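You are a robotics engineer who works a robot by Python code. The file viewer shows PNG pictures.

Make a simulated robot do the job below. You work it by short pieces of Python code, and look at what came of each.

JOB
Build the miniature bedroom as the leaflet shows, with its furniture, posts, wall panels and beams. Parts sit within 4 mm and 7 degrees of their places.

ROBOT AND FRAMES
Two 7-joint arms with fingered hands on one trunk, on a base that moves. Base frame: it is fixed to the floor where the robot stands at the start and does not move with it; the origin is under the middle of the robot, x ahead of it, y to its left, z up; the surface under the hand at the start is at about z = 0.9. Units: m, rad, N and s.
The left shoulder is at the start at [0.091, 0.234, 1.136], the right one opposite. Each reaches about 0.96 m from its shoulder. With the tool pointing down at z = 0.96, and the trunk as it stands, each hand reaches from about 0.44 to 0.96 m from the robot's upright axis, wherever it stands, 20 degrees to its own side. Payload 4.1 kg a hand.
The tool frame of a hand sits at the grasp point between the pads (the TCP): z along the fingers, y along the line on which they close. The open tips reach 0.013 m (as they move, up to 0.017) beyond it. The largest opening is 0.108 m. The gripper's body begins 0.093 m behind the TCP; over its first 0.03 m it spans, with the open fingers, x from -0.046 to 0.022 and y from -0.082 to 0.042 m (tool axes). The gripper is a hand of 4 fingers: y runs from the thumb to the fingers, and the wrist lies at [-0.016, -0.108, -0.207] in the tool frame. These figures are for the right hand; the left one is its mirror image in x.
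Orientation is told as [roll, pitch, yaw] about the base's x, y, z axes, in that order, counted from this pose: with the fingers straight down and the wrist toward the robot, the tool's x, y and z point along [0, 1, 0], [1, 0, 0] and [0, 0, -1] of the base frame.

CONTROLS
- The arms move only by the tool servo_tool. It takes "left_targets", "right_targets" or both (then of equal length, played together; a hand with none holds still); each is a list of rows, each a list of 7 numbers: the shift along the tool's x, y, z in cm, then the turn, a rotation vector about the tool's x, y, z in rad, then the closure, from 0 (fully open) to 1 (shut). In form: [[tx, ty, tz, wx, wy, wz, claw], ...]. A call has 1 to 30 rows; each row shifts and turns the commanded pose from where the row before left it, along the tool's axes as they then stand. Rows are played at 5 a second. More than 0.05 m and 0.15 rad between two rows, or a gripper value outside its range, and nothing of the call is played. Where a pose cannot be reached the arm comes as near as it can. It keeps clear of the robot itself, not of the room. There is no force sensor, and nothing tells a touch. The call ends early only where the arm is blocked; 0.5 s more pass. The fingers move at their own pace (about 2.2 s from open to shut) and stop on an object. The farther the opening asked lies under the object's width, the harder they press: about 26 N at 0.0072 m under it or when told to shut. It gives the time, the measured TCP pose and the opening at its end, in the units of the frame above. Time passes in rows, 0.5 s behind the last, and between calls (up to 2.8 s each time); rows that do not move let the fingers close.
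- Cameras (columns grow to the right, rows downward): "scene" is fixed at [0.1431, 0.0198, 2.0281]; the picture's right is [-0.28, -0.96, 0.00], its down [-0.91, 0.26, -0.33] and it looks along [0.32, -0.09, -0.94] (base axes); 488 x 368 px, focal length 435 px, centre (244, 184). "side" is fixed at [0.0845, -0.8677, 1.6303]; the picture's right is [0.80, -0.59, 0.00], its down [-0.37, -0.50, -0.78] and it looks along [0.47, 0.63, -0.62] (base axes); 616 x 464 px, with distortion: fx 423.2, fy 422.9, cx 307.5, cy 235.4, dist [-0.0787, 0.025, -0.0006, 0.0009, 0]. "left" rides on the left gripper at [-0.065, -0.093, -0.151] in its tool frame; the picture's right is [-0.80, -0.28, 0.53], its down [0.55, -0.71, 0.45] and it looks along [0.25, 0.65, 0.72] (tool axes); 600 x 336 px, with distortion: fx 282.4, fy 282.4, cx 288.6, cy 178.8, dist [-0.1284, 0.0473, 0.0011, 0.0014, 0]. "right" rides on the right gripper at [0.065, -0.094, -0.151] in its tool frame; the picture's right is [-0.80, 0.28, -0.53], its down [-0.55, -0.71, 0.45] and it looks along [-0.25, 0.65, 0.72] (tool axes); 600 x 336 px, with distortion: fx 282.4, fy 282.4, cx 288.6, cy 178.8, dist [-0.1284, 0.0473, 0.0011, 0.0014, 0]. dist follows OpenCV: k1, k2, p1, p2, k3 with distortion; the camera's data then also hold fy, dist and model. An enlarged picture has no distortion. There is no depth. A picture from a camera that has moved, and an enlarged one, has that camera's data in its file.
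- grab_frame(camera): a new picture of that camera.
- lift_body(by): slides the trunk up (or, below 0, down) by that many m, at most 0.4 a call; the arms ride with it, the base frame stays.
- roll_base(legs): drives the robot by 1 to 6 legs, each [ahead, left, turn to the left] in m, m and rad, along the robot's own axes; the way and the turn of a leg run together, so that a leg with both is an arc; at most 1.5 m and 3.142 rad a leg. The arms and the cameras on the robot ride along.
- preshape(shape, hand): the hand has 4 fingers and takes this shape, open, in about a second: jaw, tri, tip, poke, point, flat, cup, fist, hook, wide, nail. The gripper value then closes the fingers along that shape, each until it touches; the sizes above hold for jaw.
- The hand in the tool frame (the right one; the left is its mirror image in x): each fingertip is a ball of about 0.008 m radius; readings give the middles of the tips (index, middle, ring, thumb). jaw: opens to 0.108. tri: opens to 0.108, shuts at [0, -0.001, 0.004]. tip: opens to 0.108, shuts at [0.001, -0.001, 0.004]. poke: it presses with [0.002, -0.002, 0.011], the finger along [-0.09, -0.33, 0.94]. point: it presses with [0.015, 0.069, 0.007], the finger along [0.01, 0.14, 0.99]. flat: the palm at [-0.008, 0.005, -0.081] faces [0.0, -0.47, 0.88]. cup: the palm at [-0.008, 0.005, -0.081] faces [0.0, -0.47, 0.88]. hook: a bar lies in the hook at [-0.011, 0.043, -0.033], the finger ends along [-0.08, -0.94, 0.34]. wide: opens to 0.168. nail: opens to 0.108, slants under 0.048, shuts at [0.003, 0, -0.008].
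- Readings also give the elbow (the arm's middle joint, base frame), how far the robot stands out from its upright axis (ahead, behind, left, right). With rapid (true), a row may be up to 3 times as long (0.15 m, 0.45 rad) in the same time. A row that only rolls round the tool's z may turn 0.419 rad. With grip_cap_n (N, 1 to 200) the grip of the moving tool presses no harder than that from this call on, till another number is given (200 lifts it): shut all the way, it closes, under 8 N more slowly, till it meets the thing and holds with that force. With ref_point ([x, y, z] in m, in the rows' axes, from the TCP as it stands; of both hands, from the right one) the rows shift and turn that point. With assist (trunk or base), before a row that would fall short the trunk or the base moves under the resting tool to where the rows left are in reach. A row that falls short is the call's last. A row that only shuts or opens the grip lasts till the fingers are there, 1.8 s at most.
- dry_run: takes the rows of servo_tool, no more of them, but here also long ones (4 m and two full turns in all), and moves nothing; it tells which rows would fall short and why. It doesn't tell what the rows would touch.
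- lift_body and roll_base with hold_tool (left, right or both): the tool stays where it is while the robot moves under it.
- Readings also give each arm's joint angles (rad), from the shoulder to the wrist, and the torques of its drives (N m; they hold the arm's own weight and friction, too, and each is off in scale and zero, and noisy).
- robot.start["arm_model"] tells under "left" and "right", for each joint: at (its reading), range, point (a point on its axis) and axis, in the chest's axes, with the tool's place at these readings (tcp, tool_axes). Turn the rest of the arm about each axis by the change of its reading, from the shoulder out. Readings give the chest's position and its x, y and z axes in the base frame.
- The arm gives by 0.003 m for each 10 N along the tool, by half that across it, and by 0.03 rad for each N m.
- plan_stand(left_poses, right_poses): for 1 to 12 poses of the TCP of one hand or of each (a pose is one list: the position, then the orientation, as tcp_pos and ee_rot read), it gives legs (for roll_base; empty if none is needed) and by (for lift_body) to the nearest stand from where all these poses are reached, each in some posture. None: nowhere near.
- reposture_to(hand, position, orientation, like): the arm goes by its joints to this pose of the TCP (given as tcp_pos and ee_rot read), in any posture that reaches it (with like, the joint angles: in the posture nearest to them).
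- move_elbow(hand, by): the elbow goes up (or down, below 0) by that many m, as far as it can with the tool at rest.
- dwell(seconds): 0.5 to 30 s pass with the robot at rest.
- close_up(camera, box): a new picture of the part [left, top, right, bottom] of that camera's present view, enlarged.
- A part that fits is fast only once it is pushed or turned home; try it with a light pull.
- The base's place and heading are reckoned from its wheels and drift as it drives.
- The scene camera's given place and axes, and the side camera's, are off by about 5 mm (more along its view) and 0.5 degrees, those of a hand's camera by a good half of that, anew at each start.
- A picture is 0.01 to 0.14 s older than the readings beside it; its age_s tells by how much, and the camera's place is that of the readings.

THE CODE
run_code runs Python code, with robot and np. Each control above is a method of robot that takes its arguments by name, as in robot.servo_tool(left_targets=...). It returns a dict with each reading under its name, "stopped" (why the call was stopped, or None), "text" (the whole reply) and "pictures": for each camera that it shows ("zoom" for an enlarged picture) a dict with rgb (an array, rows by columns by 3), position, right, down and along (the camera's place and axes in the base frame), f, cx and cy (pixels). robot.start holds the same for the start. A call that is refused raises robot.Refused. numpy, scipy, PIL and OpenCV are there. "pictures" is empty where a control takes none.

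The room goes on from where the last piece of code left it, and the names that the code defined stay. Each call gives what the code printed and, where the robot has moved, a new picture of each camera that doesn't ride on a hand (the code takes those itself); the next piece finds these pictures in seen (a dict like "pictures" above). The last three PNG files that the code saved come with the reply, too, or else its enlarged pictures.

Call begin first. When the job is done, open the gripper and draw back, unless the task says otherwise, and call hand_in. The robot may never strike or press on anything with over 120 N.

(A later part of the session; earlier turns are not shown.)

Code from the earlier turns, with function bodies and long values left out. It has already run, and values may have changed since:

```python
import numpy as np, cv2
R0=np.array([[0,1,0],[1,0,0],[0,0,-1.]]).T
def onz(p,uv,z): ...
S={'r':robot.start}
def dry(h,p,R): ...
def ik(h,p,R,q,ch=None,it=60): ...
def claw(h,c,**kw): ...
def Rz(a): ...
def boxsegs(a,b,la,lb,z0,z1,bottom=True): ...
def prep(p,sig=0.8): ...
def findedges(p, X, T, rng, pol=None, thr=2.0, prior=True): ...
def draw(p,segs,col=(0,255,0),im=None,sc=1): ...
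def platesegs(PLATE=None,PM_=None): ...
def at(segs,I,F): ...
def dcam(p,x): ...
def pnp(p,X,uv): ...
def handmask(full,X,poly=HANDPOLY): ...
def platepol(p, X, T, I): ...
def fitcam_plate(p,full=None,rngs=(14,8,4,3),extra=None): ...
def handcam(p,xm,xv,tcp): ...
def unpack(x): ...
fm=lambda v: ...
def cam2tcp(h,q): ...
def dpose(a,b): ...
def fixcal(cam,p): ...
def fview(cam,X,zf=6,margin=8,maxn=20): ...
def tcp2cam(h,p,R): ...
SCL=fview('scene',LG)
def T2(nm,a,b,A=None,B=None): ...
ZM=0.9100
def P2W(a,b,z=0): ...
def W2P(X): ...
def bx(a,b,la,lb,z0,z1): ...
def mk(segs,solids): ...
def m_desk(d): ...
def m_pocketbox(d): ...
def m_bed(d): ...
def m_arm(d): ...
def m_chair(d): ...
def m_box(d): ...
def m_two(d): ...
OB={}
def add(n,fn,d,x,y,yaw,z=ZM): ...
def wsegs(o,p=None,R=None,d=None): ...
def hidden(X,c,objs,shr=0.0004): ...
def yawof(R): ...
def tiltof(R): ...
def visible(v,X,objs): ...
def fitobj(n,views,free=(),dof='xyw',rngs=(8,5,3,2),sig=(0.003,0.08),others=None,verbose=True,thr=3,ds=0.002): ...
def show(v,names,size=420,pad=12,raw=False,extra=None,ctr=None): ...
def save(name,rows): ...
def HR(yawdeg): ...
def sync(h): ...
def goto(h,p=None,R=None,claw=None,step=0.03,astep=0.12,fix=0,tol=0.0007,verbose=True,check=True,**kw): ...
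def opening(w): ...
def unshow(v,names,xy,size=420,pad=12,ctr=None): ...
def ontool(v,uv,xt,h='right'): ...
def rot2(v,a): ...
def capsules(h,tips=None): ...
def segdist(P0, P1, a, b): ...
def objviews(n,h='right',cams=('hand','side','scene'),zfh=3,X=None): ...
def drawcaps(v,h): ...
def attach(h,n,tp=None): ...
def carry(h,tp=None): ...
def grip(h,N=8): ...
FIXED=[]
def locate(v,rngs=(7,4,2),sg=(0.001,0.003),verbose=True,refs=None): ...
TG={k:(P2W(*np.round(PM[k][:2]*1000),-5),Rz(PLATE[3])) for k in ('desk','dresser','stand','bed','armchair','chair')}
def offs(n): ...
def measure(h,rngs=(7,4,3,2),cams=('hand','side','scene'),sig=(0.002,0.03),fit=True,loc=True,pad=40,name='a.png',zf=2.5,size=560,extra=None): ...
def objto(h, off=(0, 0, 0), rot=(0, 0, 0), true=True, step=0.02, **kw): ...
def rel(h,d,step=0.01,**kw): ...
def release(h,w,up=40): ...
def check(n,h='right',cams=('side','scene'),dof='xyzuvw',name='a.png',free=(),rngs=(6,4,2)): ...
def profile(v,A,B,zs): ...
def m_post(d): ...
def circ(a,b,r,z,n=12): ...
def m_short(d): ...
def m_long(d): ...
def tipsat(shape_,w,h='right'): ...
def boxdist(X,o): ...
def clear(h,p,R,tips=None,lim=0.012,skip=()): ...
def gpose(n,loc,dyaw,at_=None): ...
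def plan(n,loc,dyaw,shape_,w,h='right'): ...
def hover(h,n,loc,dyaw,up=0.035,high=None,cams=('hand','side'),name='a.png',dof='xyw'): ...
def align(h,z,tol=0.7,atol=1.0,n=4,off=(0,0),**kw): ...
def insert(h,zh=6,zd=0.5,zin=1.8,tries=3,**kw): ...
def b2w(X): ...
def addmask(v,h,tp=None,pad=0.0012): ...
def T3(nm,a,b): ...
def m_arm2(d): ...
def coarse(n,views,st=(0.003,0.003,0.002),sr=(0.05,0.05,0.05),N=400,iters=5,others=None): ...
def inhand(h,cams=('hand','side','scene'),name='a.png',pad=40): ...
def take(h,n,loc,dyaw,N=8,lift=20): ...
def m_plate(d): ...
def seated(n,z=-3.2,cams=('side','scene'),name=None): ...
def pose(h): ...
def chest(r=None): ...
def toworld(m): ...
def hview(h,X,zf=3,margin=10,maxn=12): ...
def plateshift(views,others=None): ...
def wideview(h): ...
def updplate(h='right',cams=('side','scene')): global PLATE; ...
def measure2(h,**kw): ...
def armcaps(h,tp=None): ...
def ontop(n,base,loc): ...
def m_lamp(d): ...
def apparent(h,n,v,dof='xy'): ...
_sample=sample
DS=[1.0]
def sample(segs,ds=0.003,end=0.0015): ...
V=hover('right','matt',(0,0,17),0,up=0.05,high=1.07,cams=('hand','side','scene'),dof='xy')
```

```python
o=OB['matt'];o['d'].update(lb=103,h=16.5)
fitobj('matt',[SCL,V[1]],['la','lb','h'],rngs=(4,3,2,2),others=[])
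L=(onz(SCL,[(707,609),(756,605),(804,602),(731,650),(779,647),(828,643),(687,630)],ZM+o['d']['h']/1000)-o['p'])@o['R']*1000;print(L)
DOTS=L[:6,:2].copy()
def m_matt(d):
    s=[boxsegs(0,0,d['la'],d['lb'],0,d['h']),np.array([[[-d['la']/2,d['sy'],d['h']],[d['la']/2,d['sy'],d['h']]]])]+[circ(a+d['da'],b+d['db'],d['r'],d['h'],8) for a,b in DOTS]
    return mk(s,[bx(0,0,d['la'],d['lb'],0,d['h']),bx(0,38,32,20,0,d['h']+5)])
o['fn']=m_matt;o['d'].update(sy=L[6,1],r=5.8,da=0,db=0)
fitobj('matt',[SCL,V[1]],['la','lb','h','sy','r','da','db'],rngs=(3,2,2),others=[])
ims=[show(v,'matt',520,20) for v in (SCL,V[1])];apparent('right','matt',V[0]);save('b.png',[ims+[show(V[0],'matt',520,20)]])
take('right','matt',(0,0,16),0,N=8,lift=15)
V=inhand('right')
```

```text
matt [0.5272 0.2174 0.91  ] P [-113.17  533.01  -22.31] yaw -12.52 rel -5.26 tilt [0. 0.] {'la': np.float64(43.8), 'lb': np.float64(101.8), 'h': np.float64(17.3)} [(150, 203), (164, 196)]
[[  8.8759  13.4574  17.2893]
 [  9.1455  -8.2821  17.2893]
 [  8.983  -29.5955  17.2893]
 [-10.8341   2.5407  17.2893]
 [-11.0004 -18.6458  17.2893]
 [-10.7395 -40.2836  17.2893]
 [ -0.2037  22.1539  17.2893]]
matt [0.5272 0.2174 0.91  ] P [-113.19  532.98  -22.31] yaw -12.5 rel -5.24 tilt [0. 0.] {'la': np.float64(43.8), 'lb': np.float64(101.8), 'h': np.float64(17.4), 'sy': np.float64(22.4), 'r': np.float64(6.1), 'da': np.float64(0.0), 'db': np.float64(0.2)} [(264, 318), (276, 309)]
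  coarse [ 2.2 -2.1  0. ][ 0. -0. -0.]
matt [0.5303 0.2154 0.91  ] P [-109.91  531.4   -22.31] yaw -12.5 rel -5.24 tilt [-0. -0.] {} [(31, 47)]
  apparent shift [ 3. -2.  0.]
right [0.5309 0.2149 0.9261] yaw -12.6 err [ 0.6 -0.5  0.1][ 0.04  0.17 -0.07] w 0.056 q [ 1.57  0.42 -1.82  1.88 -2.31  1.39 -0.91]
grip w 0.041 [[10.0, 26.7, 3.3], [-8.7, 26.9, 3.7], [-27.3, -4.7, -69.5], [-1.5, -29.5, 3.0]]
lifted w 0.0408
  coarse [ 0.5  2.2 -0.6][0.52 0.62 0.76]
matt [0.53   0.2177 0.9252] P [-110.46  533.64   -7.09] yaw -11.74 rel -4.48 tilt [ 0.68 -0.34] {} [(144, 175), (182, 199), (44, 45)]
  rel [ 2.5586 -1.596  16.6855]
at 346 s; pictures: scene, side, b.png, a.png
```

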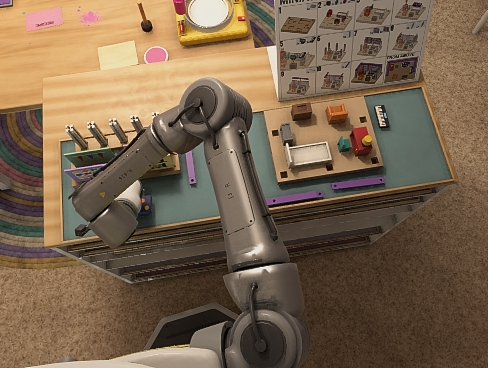

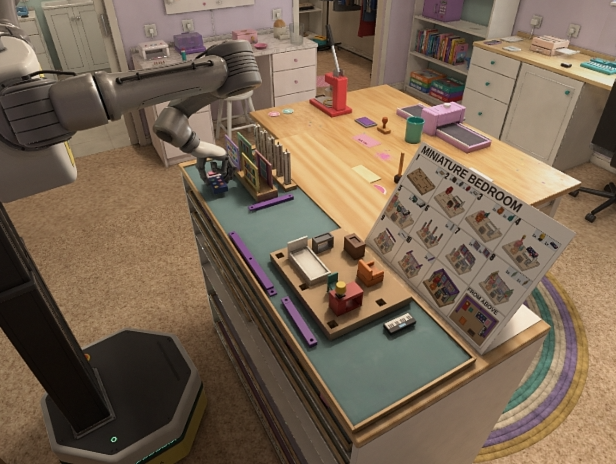

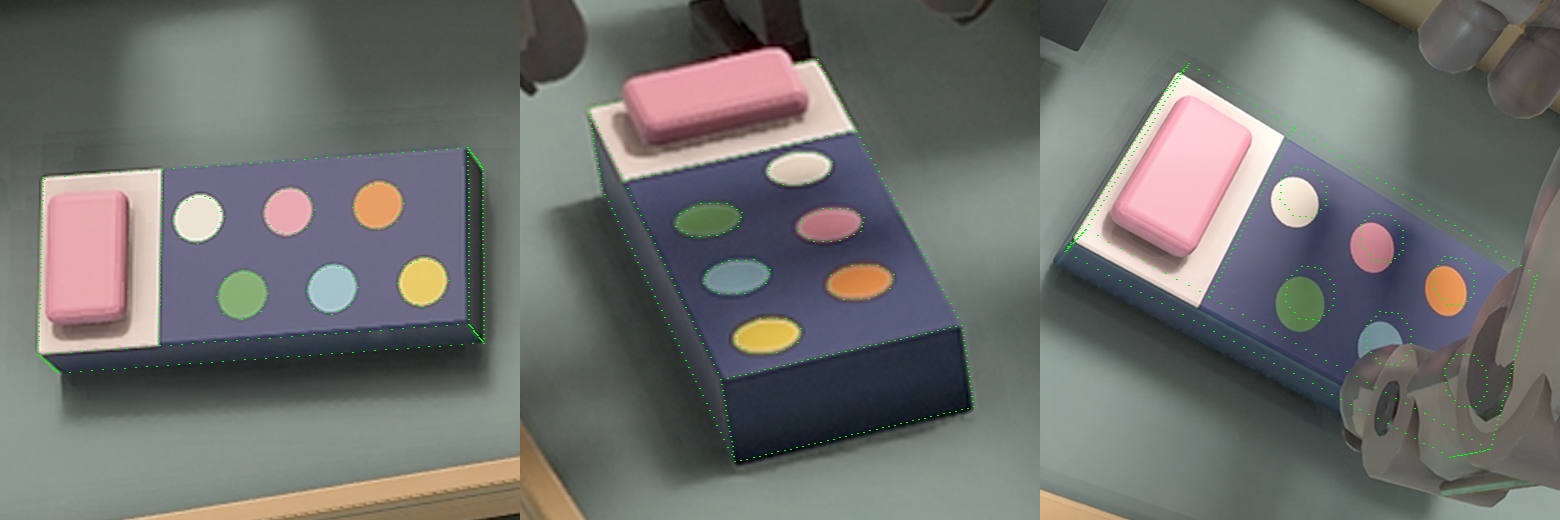

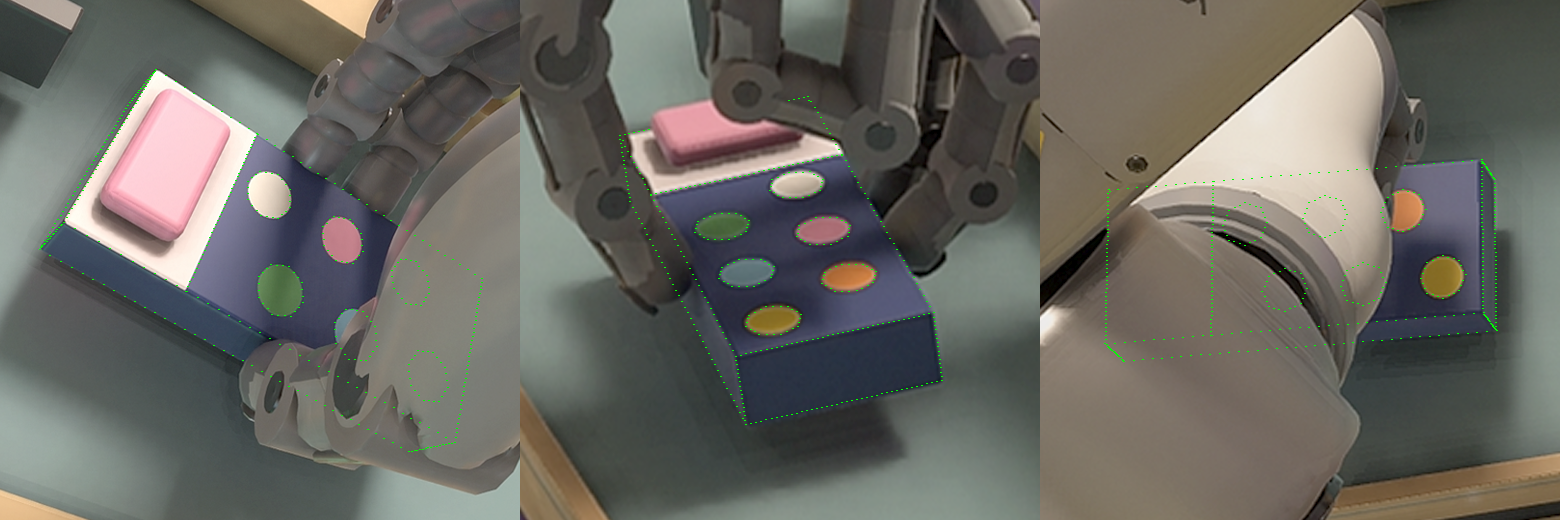

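```python
rel('right',(-10,0,70),step=0.02)
goto('right',[0.51,0.0,1.05])
o=OB['bed'];Vb=objviews('bed',cams=('side','scene'));o['d'].update(pb=-1,plb=103.5)
fitobj('bed',Vb,['pb','pla','plb'],rngs=(2,2))
Rb=o['R'];pb=o['p']
zs=np.arange(1,-9,-0.5);print(zs);print(profile(Vb[0],pb+Rb@[0.0227,-0.04,0.0221],pb+Rb@[0.0227,0.04,0.0221],zs))
save('b.png',[[show(v,'bed',700,10) for v in Vb]])
ontop('matt','bed',(0,o['d']['pb'],22.1-5))
objto('right',(0,0,70),true=False,step=0.03)
objto('right',(0,-2,20),true=False)
V=measure('right',extra=wsegs(OB['bed']))
```

```text
right [ 0.5093 -0.0009  1.0496] yaw -12.4 err [-0.7 -0.9 -0.4][0.12 0.03 0.05] w 0.0405 q [ 1.76  1.14 -1.92  2.34 -2.3   1.22 -1.14]
bed [ 0.5307 -0.2683  0.9291] P [-48.39  51.62  -3.2 ] yaw -7.11 rel 0.15 tilt [0. 0.] {'pb': np.float64(-0.7), 'pla': np.float64(45.5), 'plb': np.float64(104.0)} [(326, 332), (105, 106)]
[ 1.   0.5  0.  -0.5 -1.  -1.5 -2.  -2.5 -3.  -3.5 -4.  -4.5 -5.  -5.5 -6.  -6.5 -7.  -7.5 -8.  -8.5]
[210. 180. 130.  90.  75.  75.  76.  73.  70.  67.  64.  64.  63.  62.  56.  52.  56.  61.  63.  66.]
right [ 0.5318 -0.2692  1.0322] yaw -8.0 err [ 0.1  2.5 -0.7][ 0.13 -0.17 -0.05] w 0.0402 q [ 1.72  1.77 -2.19  1.94 -2.1   0.49 -2.13]
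right [ 0.5302 -0.2747  0.9814] yaw -7.9 err [-1.2 -1.  -1.5][0.19 0.22 0.01] w 0.0403 q [ 1.56  1.68 -2.14  1.91 -2.31  0.44 -1.9 ]
  cam [0.8 0.  0.6][ 0.03 -0.15 -0.03] 351 411
matt [ 0.5304 -0.2713  0.9651] P [-48.27  48.64  32.76] yaw -7.19 rel 0.07 tilt [-0.16  0.38] {} [(138, 186), (165, 201), (90, 103)]
  in-hand change [0.9 0.3 0.8][-0.36 -0.64  0.06]
  OFFSET mm [ 0.12 -2.24 18.86] deg [-0.38 -0.16 -0.08]
at 354 s; pictures: scene, side, b.png, a.png
```

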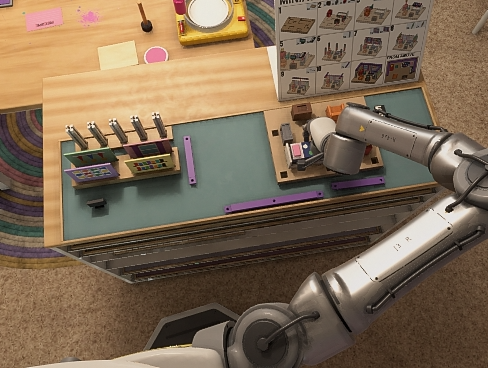

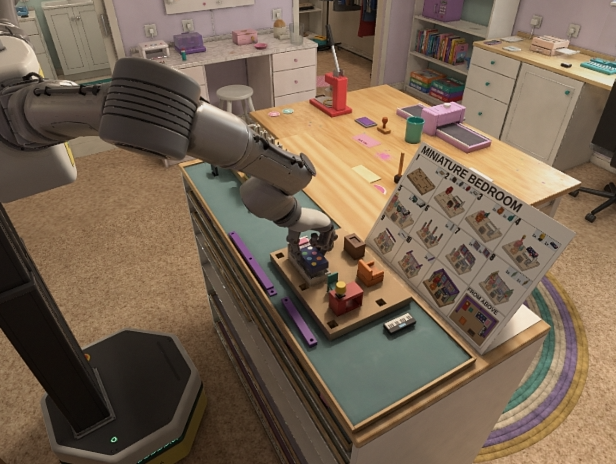

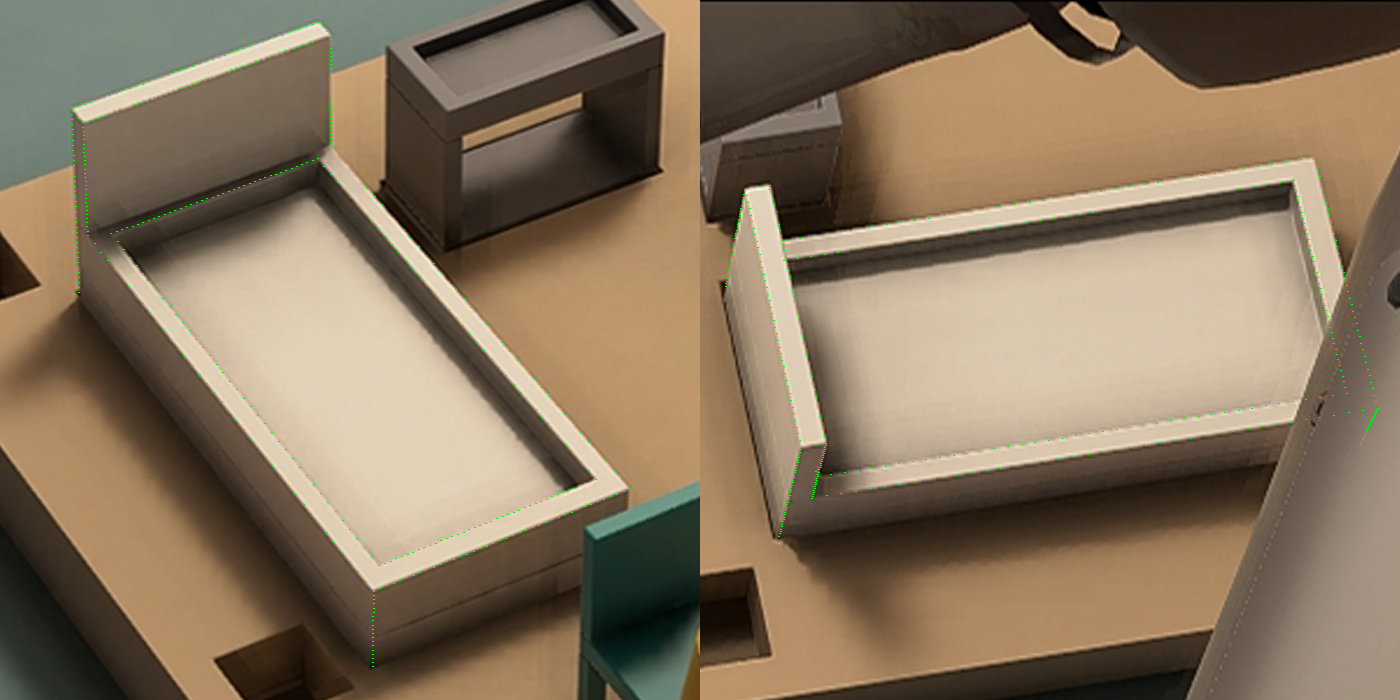

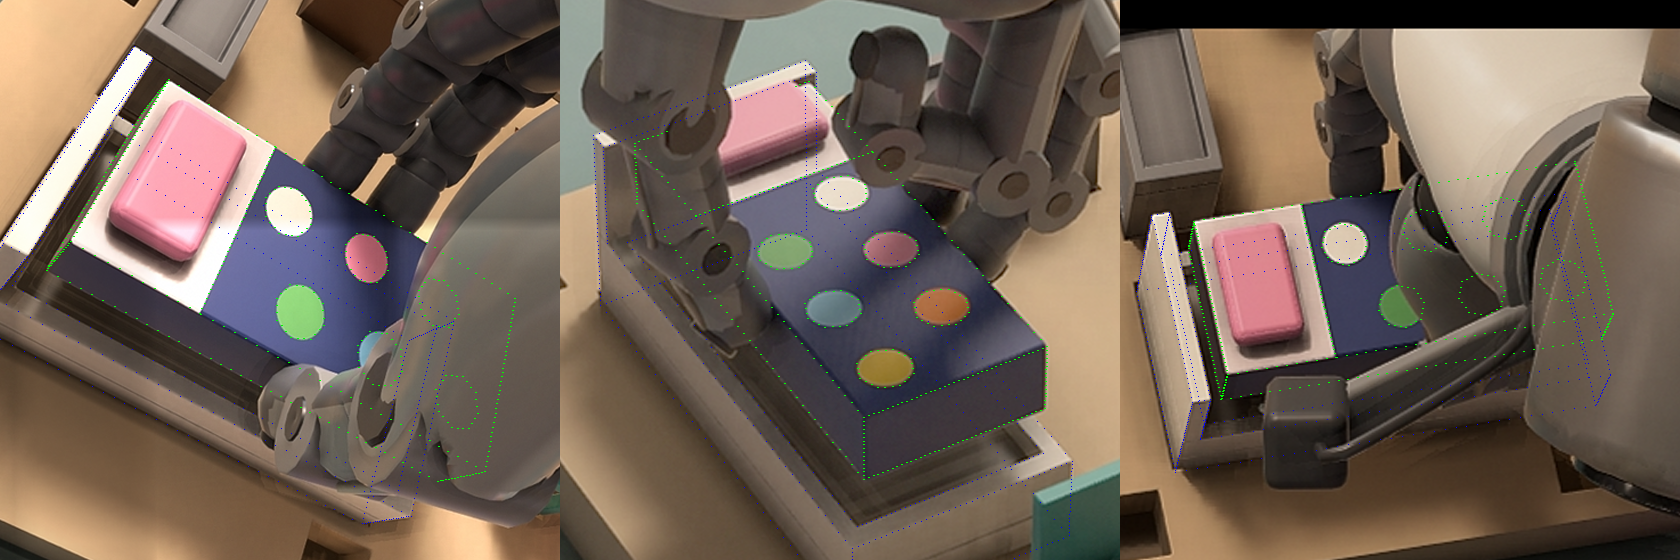

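```python
OB['bed']['d'].update(pb=-1,plb=103.5);ontop('matt','bed',(0,-1,22.1-5))
insert('right',zh=7.5,zd=1.8,zin=3.2,atol=0.6,extra=wsegs(OB['bed']))
```

```text
cam [ 0.3 -0.1  0.5][ 0.16  0.01 -0.02] 347 403
matt [ 0.5316 -0.2698  0.9544] P [-47.32  50.28  22.06] yaw -7.28 rel -0.02 tilt [ 0.04 -0.05] {} [(135, 185), (160, 204), (69, 84)]
  in-hand change [ 0.   0.1 -0. ][0.26 0.46 0.07]
  OFFSET mm [ 1.07 -0.34  8.16] deg [ 0.05  0.04 -0.17]
  cam [0.9 0.1 1.9][ 0.14 -0.04  0.06] 348 398
matt [ 0.5309 -0.2692  0.9535] P [-48.09  50.79  21.23] yaw -7.2 rel 0.05 tilt [ 0.   -0.07] {} [(153, 188), (167, 205), (75, 85)]
  in-hand change [ 0.   0.  -0.1][-0.02  0.03 -0.08]
  OFFSET mm [0.3  0.17 7.33] deg [ 0.07  0.   -0.09]
  cam [ 0.7  0.4 -0.2][ 0.04 -0.04 -0.08] 339 413
matt [ 0.5308 -0.2694  0.9483] P [-48.13  50.52  16.02] yaw -7.37 rel -0.11 tilt [-0.22  0.4 ] {} [(107, 144), (135, 161), (59, 80)]
  in-hand change [-0.2  0.1  0.1][-0.3  -0.46  0.17]
  OFFSET mm [ 0.26 -0.1   2.12] deg [-0.4  -0.22 -0.26]
IN
at 357 s; pictures: scene, side, a.png
```

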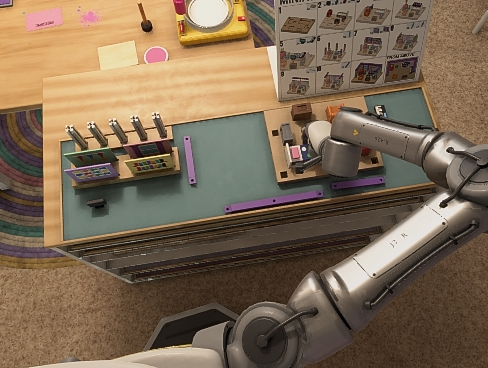

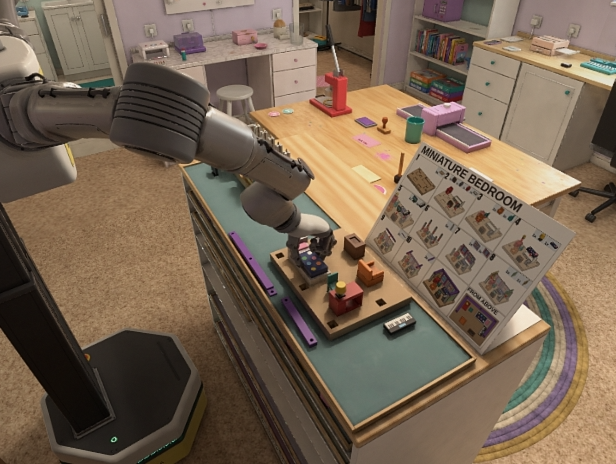

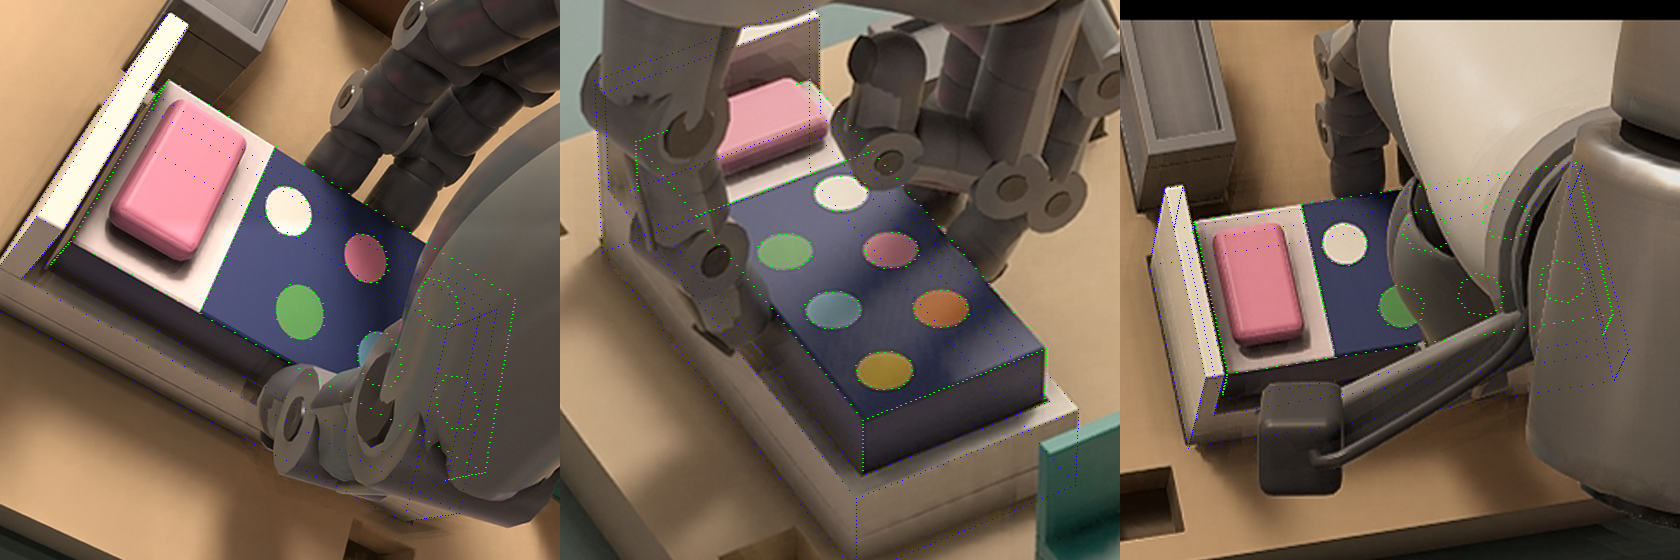

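```python
rel('right',(0,0,-1.5),step=0.001)
release('right',56,70)
goto('right',[0.50,0.05,1.08],HR(-10))
V=check('matt',name='b.png');FIXED.append('matt')
check('lamp',name=None)
ontop('tv','dresser',(0,0,43.3-3.5))
plan('tv',(-1,0,32),0,'tri',22)
claw('right',opening(22))
V=hover('right','tv',(-1,0,32),0,up=0.03,high=1.08,cams=('hand','side','scene'),dof='xy')
```

```text
open 0.0555
right [0.5007 0.0523 1.0795] yaw -10.2 err [ 0.7  2.3 -0.5][ 0.08 -0.19 -0.16] w 0.0557 q [ 1.72  1.05 -1.73  2.36 -2.2   1.35 -1.16]
matt [ 0.5296 -0.2697  0.9474] P [-49.23  50.14  15.05] yaw -7.32 rel -0.06 tilt [0.01 0.2 ] {} [(204, 239), (62, 64)]
  OFFSET mm [-0.84 -0.48  1.15] deg [-0.2   0.01 -0.21]
lamp [ 0.5044 -0.4144  0.9744] P [-55.94 -96.66  42.13] yaw 81.58 rel 88.83 tilt [ 0.09 -1.18] {} [(54, 58), (0, 0)]
  OFFSET mm [-0.86 -0.61  1.63] deg [ 1.18  0.11 -1.94]
pick  [0.5652 0.305  0.942 ] -4.7 {'purple': (5.7, 'm1'), 'tv': (5.4, 'i3')}
place [ 0.6535 -0.2912  1.0009] -7.3 {}
right [0.564  0.3013 1.0801] yaw -4.8 err [-1.3 -3.8  0.1][ 0.01  0.17 -0.09] w 0.0206 q [ 1.78  0.43 -1.59  1.76 -2.03  1.4  -1.25]
right [0.5651 0.3065 0.9711] yaw -4.8 err [-0.2  1.4 -0.9][ 0.07  0.17 -0.09] w 0.0206 q [ 1.64  0.31 -1.7   1.68 -2.2   1.33 -1.16]
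tv [0.5649 0.3061 0.91  ] P [-87.03 625.75 -22.31] yaw -4.73 rel 2.53 tilt [0. 0.] {} [(37, 59), (106, 149), (2, 2)]
  moved [-1.4  1.2  0. ]
at 372 s; pictures: scene, side, b.png, a.png
```

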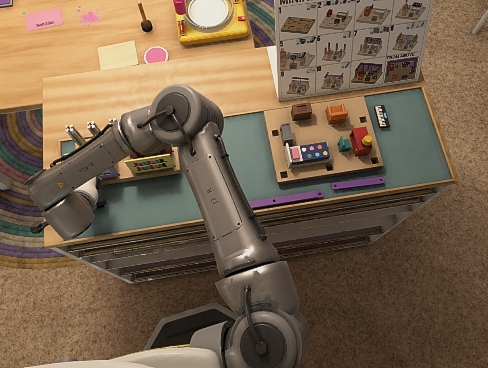

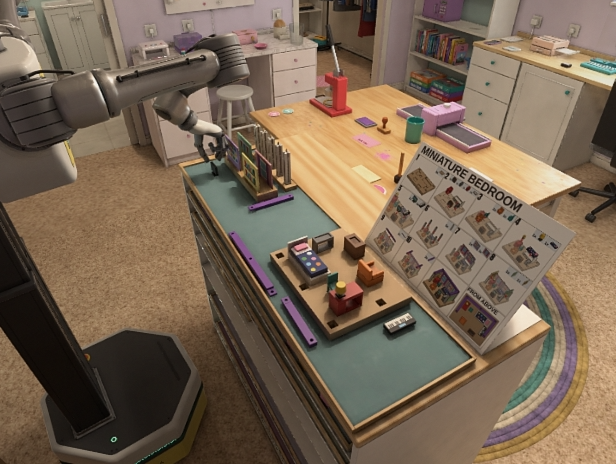

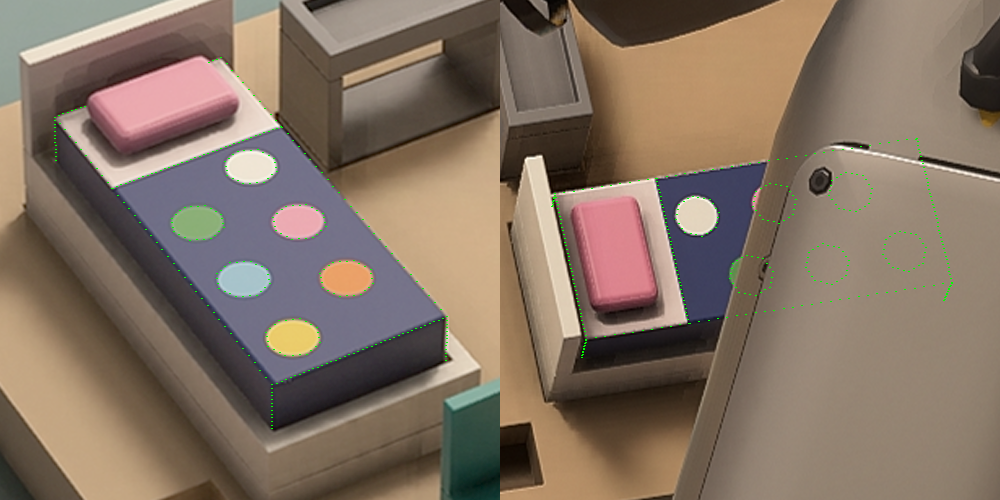

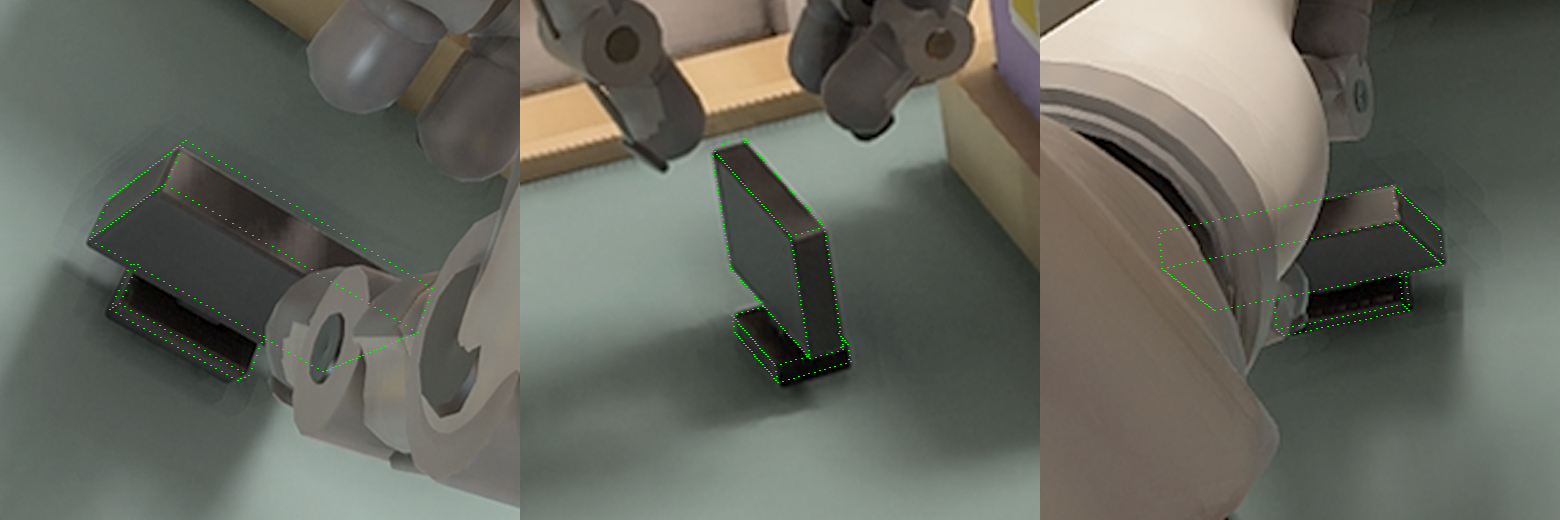

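```python
DS[0]=0.6
o=OB['tv'];fitobj('tv',[SCL,V[1],V[2]],['fh','oa','la','lb','z0','h','fa','fb'],rngs=(3,2,2),others=[])
ims=[show(v,'tv',500,15) for v in (SCL,V[1])]
o0=o['p'].copy();fitobj('tv',[V[0]],dof='xy',rngs=(8,5,3,2));print((o['p']-o0)*1000)
save('b.png',[ims+[show(V[0],'tv',500,15)]])
```

```text
tv [0.5647 0.3047 0.91  ] P [-87.08 624.35 -22.31] yaw -5.0 rel 2.26 tilt [0. 0.] {'fh': np.float64(5.8), 'oa': np.float64(0.0), 'la': np.float64(7.7), 'lb': np.float64(43.2), 'z0': np.float64(9.9), 'h': np.float64(37.1), 'fa': np.float64(15.4), 'fb': np.float64(23.8)} [(192, 243), (217, 268), (6, 7)]
tv [0.5633 0.3068 0.91  ] P [-88.68 626.23 -22.31] yaw -5.0 rel 2.26 tilt [0. 0.] {} [(100, 154)]
[-1.3483  2.0683  0.    ]
at 372 s; pictures: b.png
```

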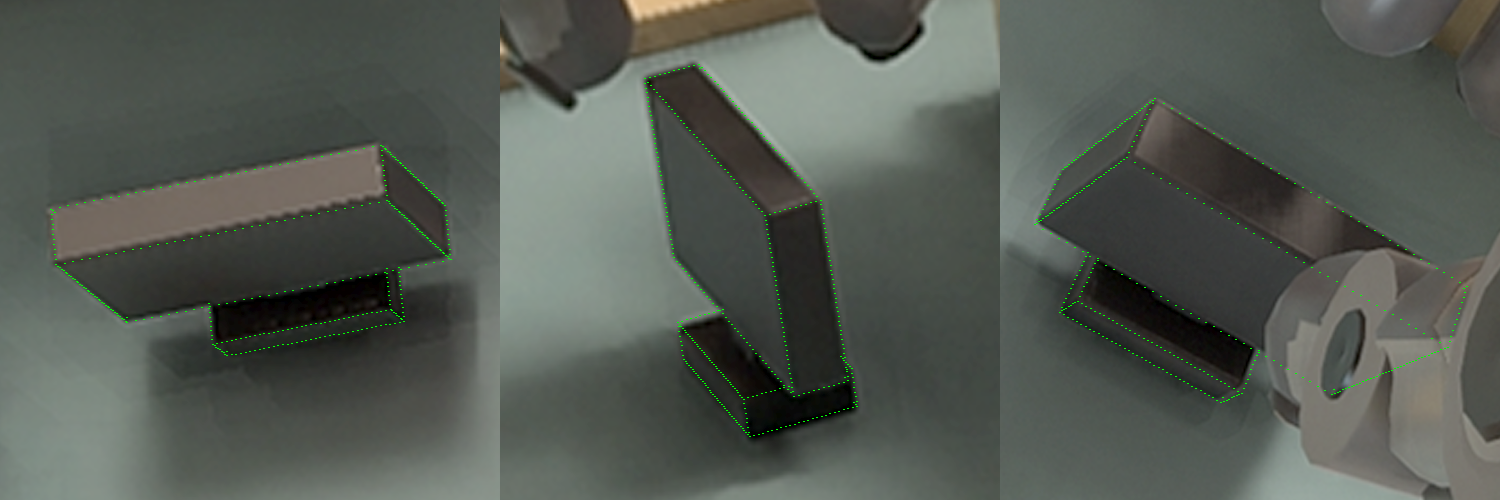

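```python
OB['tv']['d'].update(fa=15.7,la=7.8)
take('right','tv',(1,0,32),0,N=7,lift=0)
rel('right',(-4,0,15),step=0.006)
V=inhand('right',cams=('hand','side'),name='b.png')
rel('right',(-25,0,40),step=0.015)
goto('right',[0.52,0.28,1.07])
goto('right',[0.53,0.0,1.07])
objto('right',(0,0,50),true=False,step=0.03)
objto('right',(0,0,14),true=False)
V=measure2('right',extra=wsegs(OB['dresser']))
```

```text
right [0.5648 0.307  0.9418] yaw -4.8 err [ 0.5  0.3 -0.2][0.01 0.17 0.17] w 0.0206 q [ 1.59  0.28 -1.73  1.64 -2.25  1.31 -1.15]
grip w 0.0038 [[9.9, 8.9, 3.7], [-10.0, 9.3, 3.9], [-26.7, -6.2, -69.1], [1.3, -11.6, 3.6]]
  coarse [ 0.  -0.3 -0.6][-0.6   2.74  4.18]
tv [0.5587 0.3062 0.9251] P [-93.16 625.09  -7.22] yaw -0.76 rel 6.5 tilt [2.66 0.74] {} [(57, 105), (152, 217)]
  rel [-0.5217 -2.7137 32.1194]
right [0.5202 0.2809 1.0703] yaw -4.9 err [0.2 0.9 0.3][0.19 0.16 0.11] w 0.0038 q [ 1.78  0.45 -1.6   1.93 -2.06  1.45 -1.12]
right [0.5275 0.0004 1.0711] yaw -4.8 err [-2.5  0.4  1.1][0.13 0.16 0.23] w 0.0038 q [ 1.72  1.25 -1.81  2.3  -2.22  1.13 -1.42]
right [ 0.6544 -0.2913  1.0521] yaw -11.6 err [-1.4  0.2  1. ][-0.06  0.01 -0.21] w 0.0037 q [ 1.58  1.56 -2.    1.57 -1.75  0.47 -2.38]
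right [ 0.6577 -0.2903  1.0143] yaw -11.5 err [ 1.9  1.2 -0.8][-0.   -0.01 -0.15] w 0.0037 q [ 1.53  1.5  -2.03  1.54 -1.84  0.4  -2.28]
  cam [ 0.7 -0.2  0.9][ 0.15  0.02 -0.07] 246 307
  in-hand change [0. 0. 0.][-0.  0. -0.]
  OFFSET mm [ 2.25  0.4  13.79] deg [ 0.12 -0.02 -0.2 ]
  coarse [ 0.5  0.2 -0.4][-1.4   0.96 -1.57]
  cam [ 0.7 -0.2  0.9][ 0.16  0.02 -0.07] 249 313
tv [ 0.6571 -0.2911  0.9824] P [79.88 44.98 50.06] yaw -8.67 rel -1.41 tilt [0.82 0.55] {} [(84, 143), (134, 181), (1, 2)]
  in-hand change [ 0.4 -0.  -0. ][ 0.13  0.84 -0.35]
  OFFSET mm [ 2.49  0.59 13.46] deg [-0.56  0.81 -1.38]
at 386 s; pictures: scene, side, b.png, a.png
```

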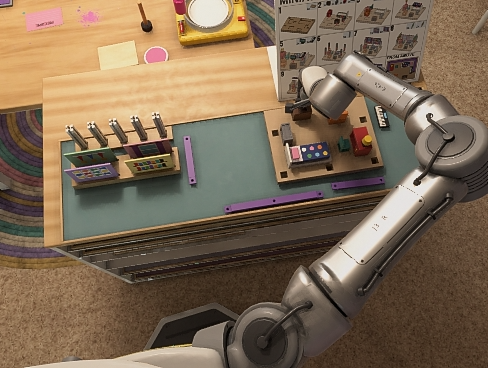

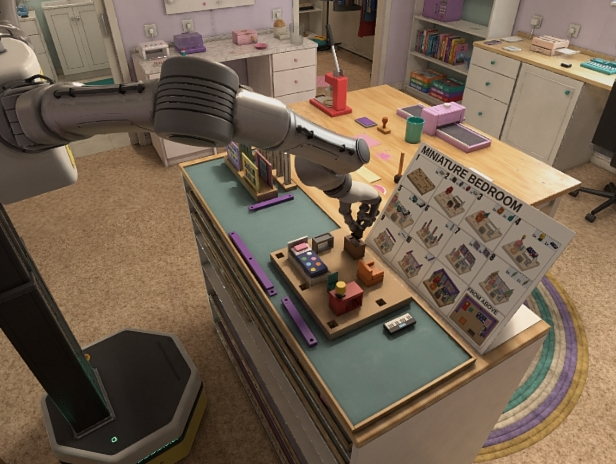

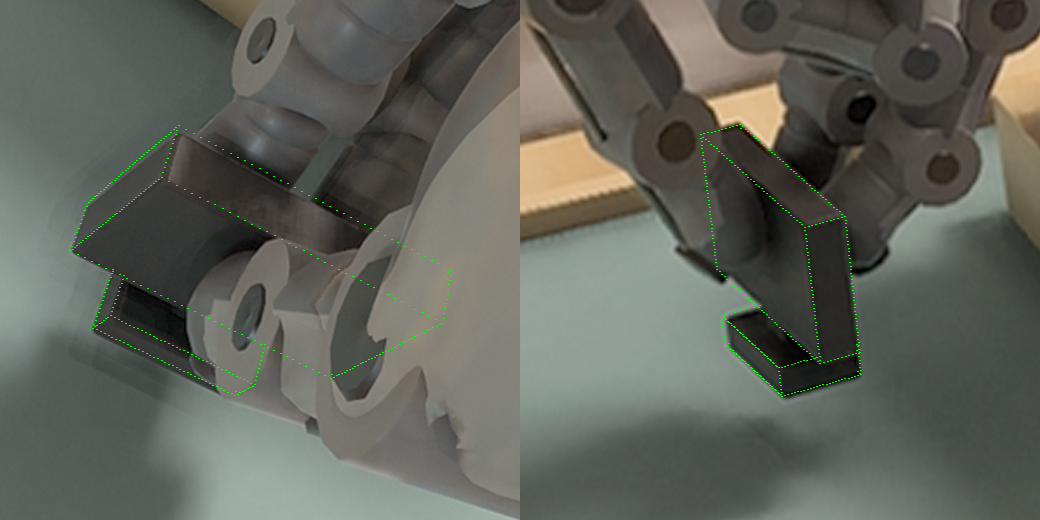

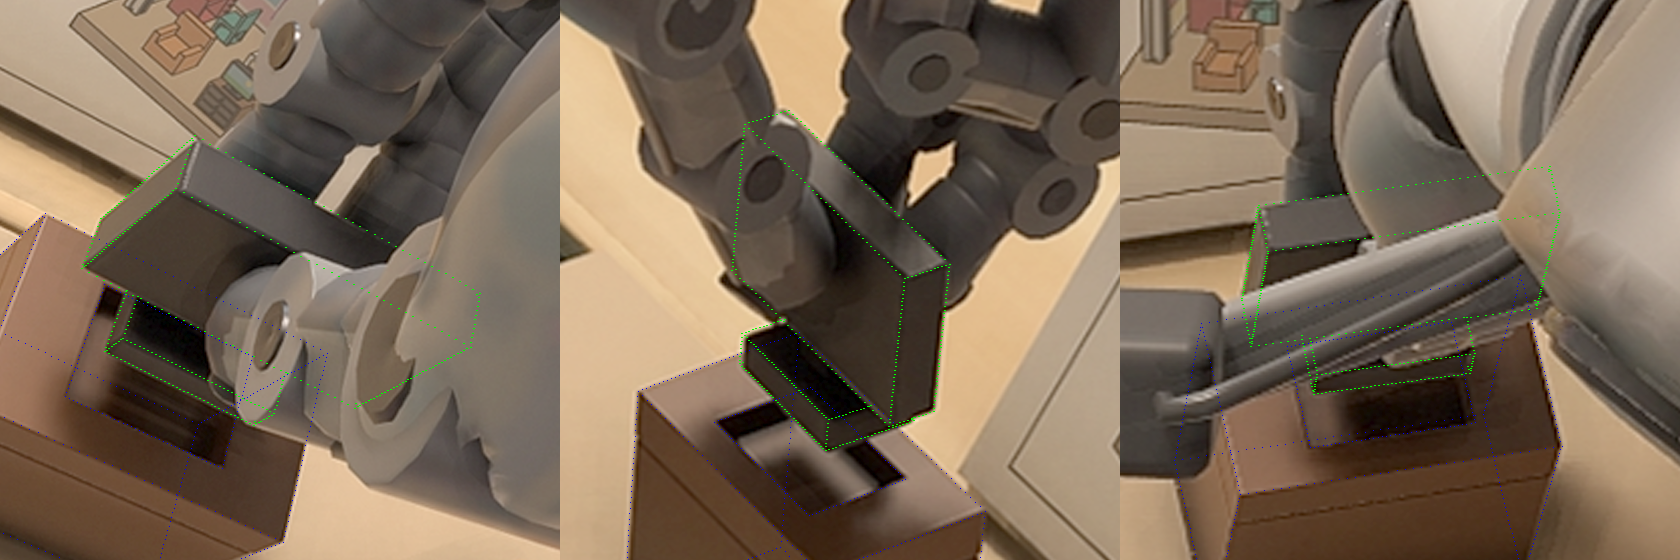

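```python
insert('right',atol=1.5,zd=1.0,zin=2.3,extra=wsegs(OB['dresser']),cams=('hand','side'))
```

```text
cam [0.6 0.1 1.6][ 0.18 -0.04 -0.06] 247 305
tv [ 0.6548 -0.2912  0.9754] P [77.63 44.61 43.05] yaw -7.06 rel 0.2 tilt [-0.11 -0.26] {} [(73, 133), (133, 184)]
  in-hand change [ 0.3 -0.1 -0.7][-0.04  0.2  -0.34]
  OFFSET mm [0.24 0.23 6.45] deg [ 0.26 -0.11  0.23]
  cam [ 0.2 -0.   0.9][ 0.16 -0.16  0.02] 260 301
tv [ 0.6542 -0.2922  0.9692] P [77.19 43.51 36.94] yaw -7.62 rel -0.36 tilt [-0.2  -0.04] {} [(74, 117), (99, 117)]
  in-hand change [-0.   0.   0.3][-0.28  0.24  0.6 ]
  OFFSET mm [-0.21 -0.87  0.34] deg [ 0.04 -0.2  -0.33]
IN
at 388 s; pictures: scene, side, a.png
```

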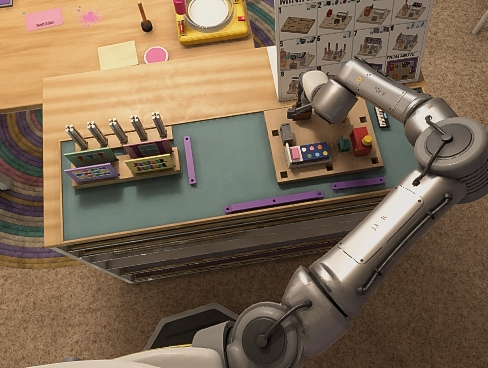

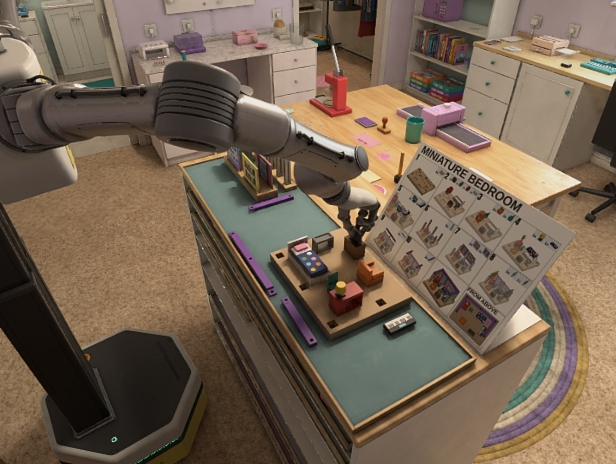

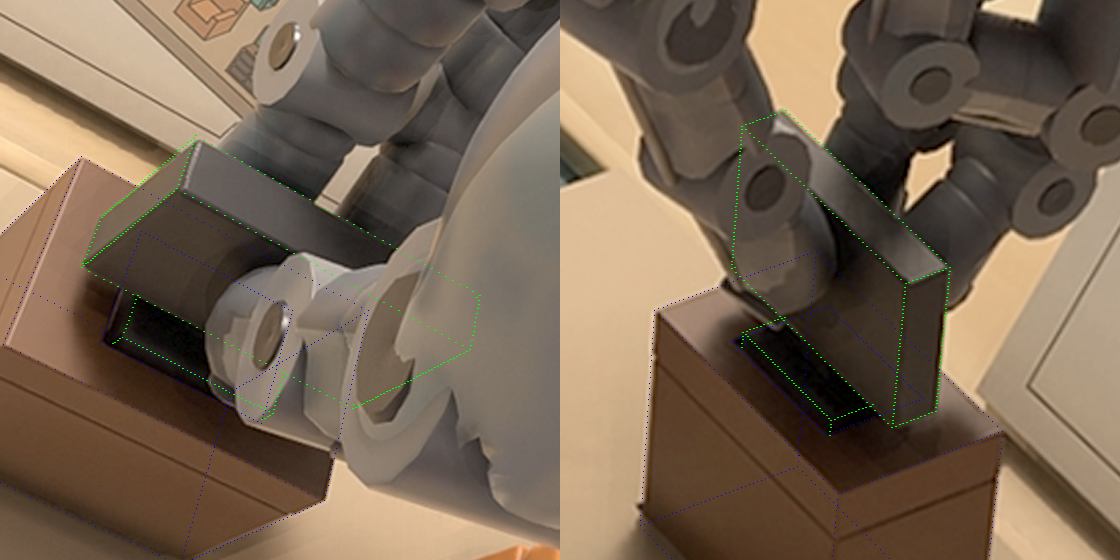

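```python
release('right',24,50)
goto('right',[0.58,-0.45,1.10],HR(-99))
V=check('tv',name='b.png');FIXED.append('tv');DS[0]=1.0
ontop('key','stand',(0,0,38.3-3.5))
plan('key',(0,0,13),90,'tri',40);plan('key',(0,0,13),-90,'tri',40)
def sweep(h,path,q=None):
    q=np.array(S['r'][h+'_joint angles']) if q is None else q;p0,y0=pose(h)[0],yawof(pose(h)[1]@R0.T)
    for p,y in path:
        y0=y0 if abs(y-y0)<=181 else y0+360*np.round((y-y0)/360)
        for t in np.linspace(0,1,12)[1:]:
            q,ok=ik(h,p0+(np.array(p)-p0)*t,HR(y0+(y-y0)*t),q)
            if not ok: print('fail',p,y,round(t,2),q.round(2));return
        print(p,y,q.round(2));p0,y0=np.array(p),y
sweep('right',[([0.59,-0.515,0.923],-99),([0.59,-0.5,1.06],-99),([0.58,-0.2,1.06],-187),([0.603,-0.23,1.04],-277),([0.603,-0.23,0.977],-277)])
```

```text
open 0.0231
right [ 0.5797 -0.4503  1.1004] yaw -99.0 err [-0.3 -0.3  0.4][ 0.15 -0.14  0.03] w 0.0232 q [ 1.66  1.52 -2.01  1.31 -1.78  1.36 -1.28]
tv [ 0.6543 -0.2916  0.969 ] P [77.16 44.1  36.64] yaw -6.78 rel 0.48 tilt [0.85 0.2 ] {} [(170, 214), (160, 199)]
  OFFSET mm [-0.23 -0.28  0.04] deg [-0.2   0.85  0.51]
pick  [ 0.5912 -0.515   0.923 ] -98.8 {'plate': (-2.3, 't3'), 'key': (4.8, 't3'), 'mat': (0.5, 'i3')}
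place [ 0.6028 -0.2305  0.9769] 82.9 {'stand': (7.4, 't3')}
pick  [ 0.5912 -0.515   0.923 ] 81.2 {'plate': (-10.0, 'i2'), 'key': (4.8, 't3'), 'mat': (0.5, 'i3')}
place [ 0.6028 -0.2305  0.9769] -97.1 {'stand': (7.4, 't3')}
[0.59, -0.515, 0.923] -99 [ 1.24  1.26 -2.01  0.87 -1.64  0.99 -1.35]
[0.59, -0.5, 1.06] -99 [ 1.52  1.45 -2.02  1.09 -1.72  1.22 -1.39]
[0.58, -0.2, 1.06] -187 [ 1.49  1.15 -1.88  1.15 -0.97  1.76  0.26]
[0.603, -0.23, 1.04] -277 [ 1.28  1.43 -1.82  1.29 -0.46  1.08  1.3 ]
[0.603, -0.23, 0.977] -277 [ 1.18  1.36 -1.82  1.24 -0.41  1.01  1.21]
at 395 s; pictures: scene, side, b.png
```

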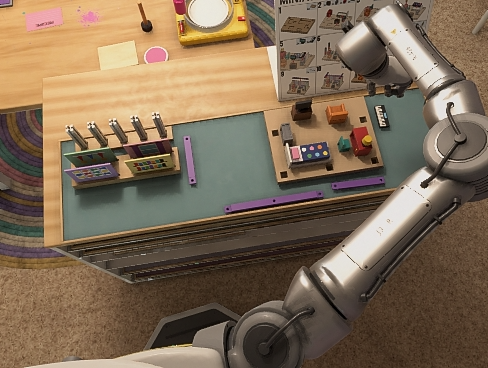

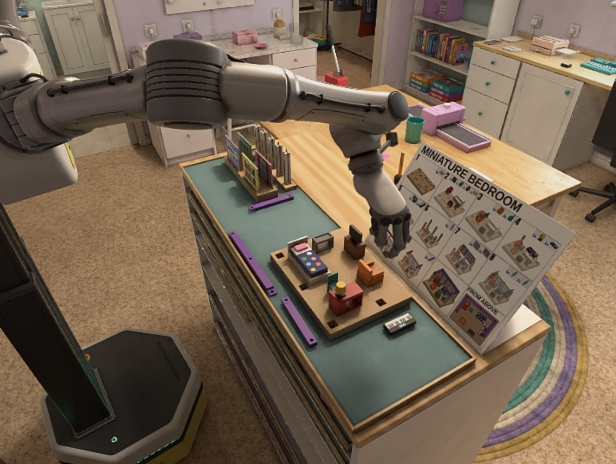

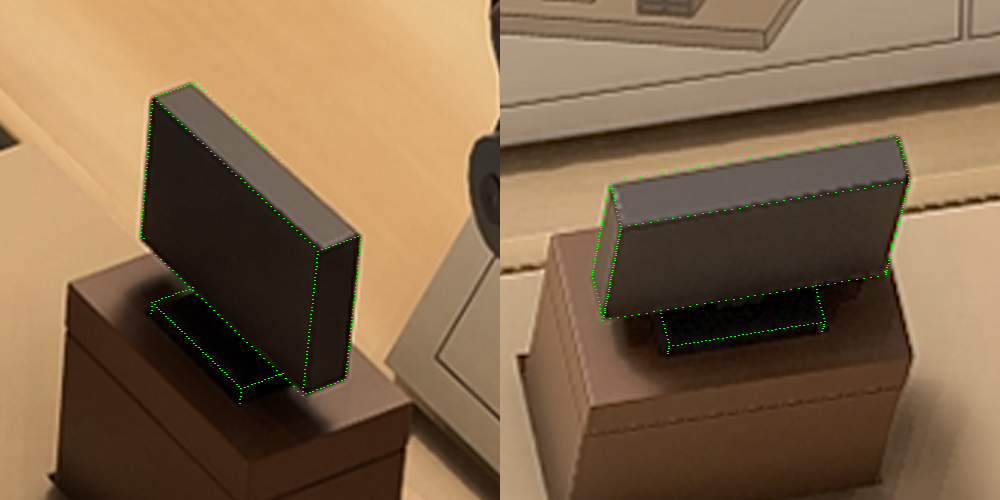

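```python
plan('key',(0,0,13.5),-180,'tri',80)
claw('right',opening(80))
goto('right',[0.57,-0.50,1.08],HR(-40))
p,R=gpose('key',(0,0,13.5),-180);print(dry('right',p,R)['text'])
V=hover('right','key',(0,0,13.5),-180,up=0.05,high=1.05,cams=('hand','side','scene'))
print(clear('right',*gpose('key',(0,0,13.5),-180)))
```

```text
pick  [ 0.5912 -0.515   0.9235] -8.8 {'key': (4.5, 't3'), 'mat': (1.0, 'i3')}
place [ 0.6028 -0.2305  0.9774] 172.9 {'matt': (-2.9, 'i3'), 'bed': (-8.5, 'm3')}
right [ 0.5709 -0.4991  1.0766] yaw -40.3 err [ 0.9  0.9 -3.4][-0.11 -0.13 -0.29] w 0.084 q [ 1.5   1.77 -2.    1.34 -1.56  0.59 -2.45]
right hand would fall short: row 2, 3, 4 (row 2: joint 7 at its end (1 is at the shoulder); short by 0.006 m and 0.017 rad; another posture of the arm reaches the last pose; with assist the robot looks for a place from which the rows are in reach)
right fingertips at the last pose, as now bent (base frame): [[0.643, -0.509, 0.918], [0.641, -0.527, 0.919], [0.583, -0.536, 0.983], [0.547, -0.508, 0.92]]
Traceback (most recent call last):
  File "code81", line 6, in <module>
    V=hover('right','key',(0,0,13.5),-180,up=0.05,high=1.05,cams=('hand','side','scene'))
  File "code41", line 32, in hover
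    if high is not None: goto(h,[p[0],p[1],high],R)
                         ~~~~^^^^^^^^^^^^^^^^^^^^^^
  File "code30", line 11, in goto
    if 'every row' not in t: raise RuntimeError(t)
                             ^^^^^^^^^^^^^^^^^^^^^
RuntimeError: right hand would fall short: row 3, 4 (row 3: joint 7 at its end (1 is at the shoulder); short by 0.009 m and 0.122 rad; another posture of the arm reaches the last pose; with assist the robot looks for a place from which the rows are in reach)
at 398 s; pictures: scene, side
```

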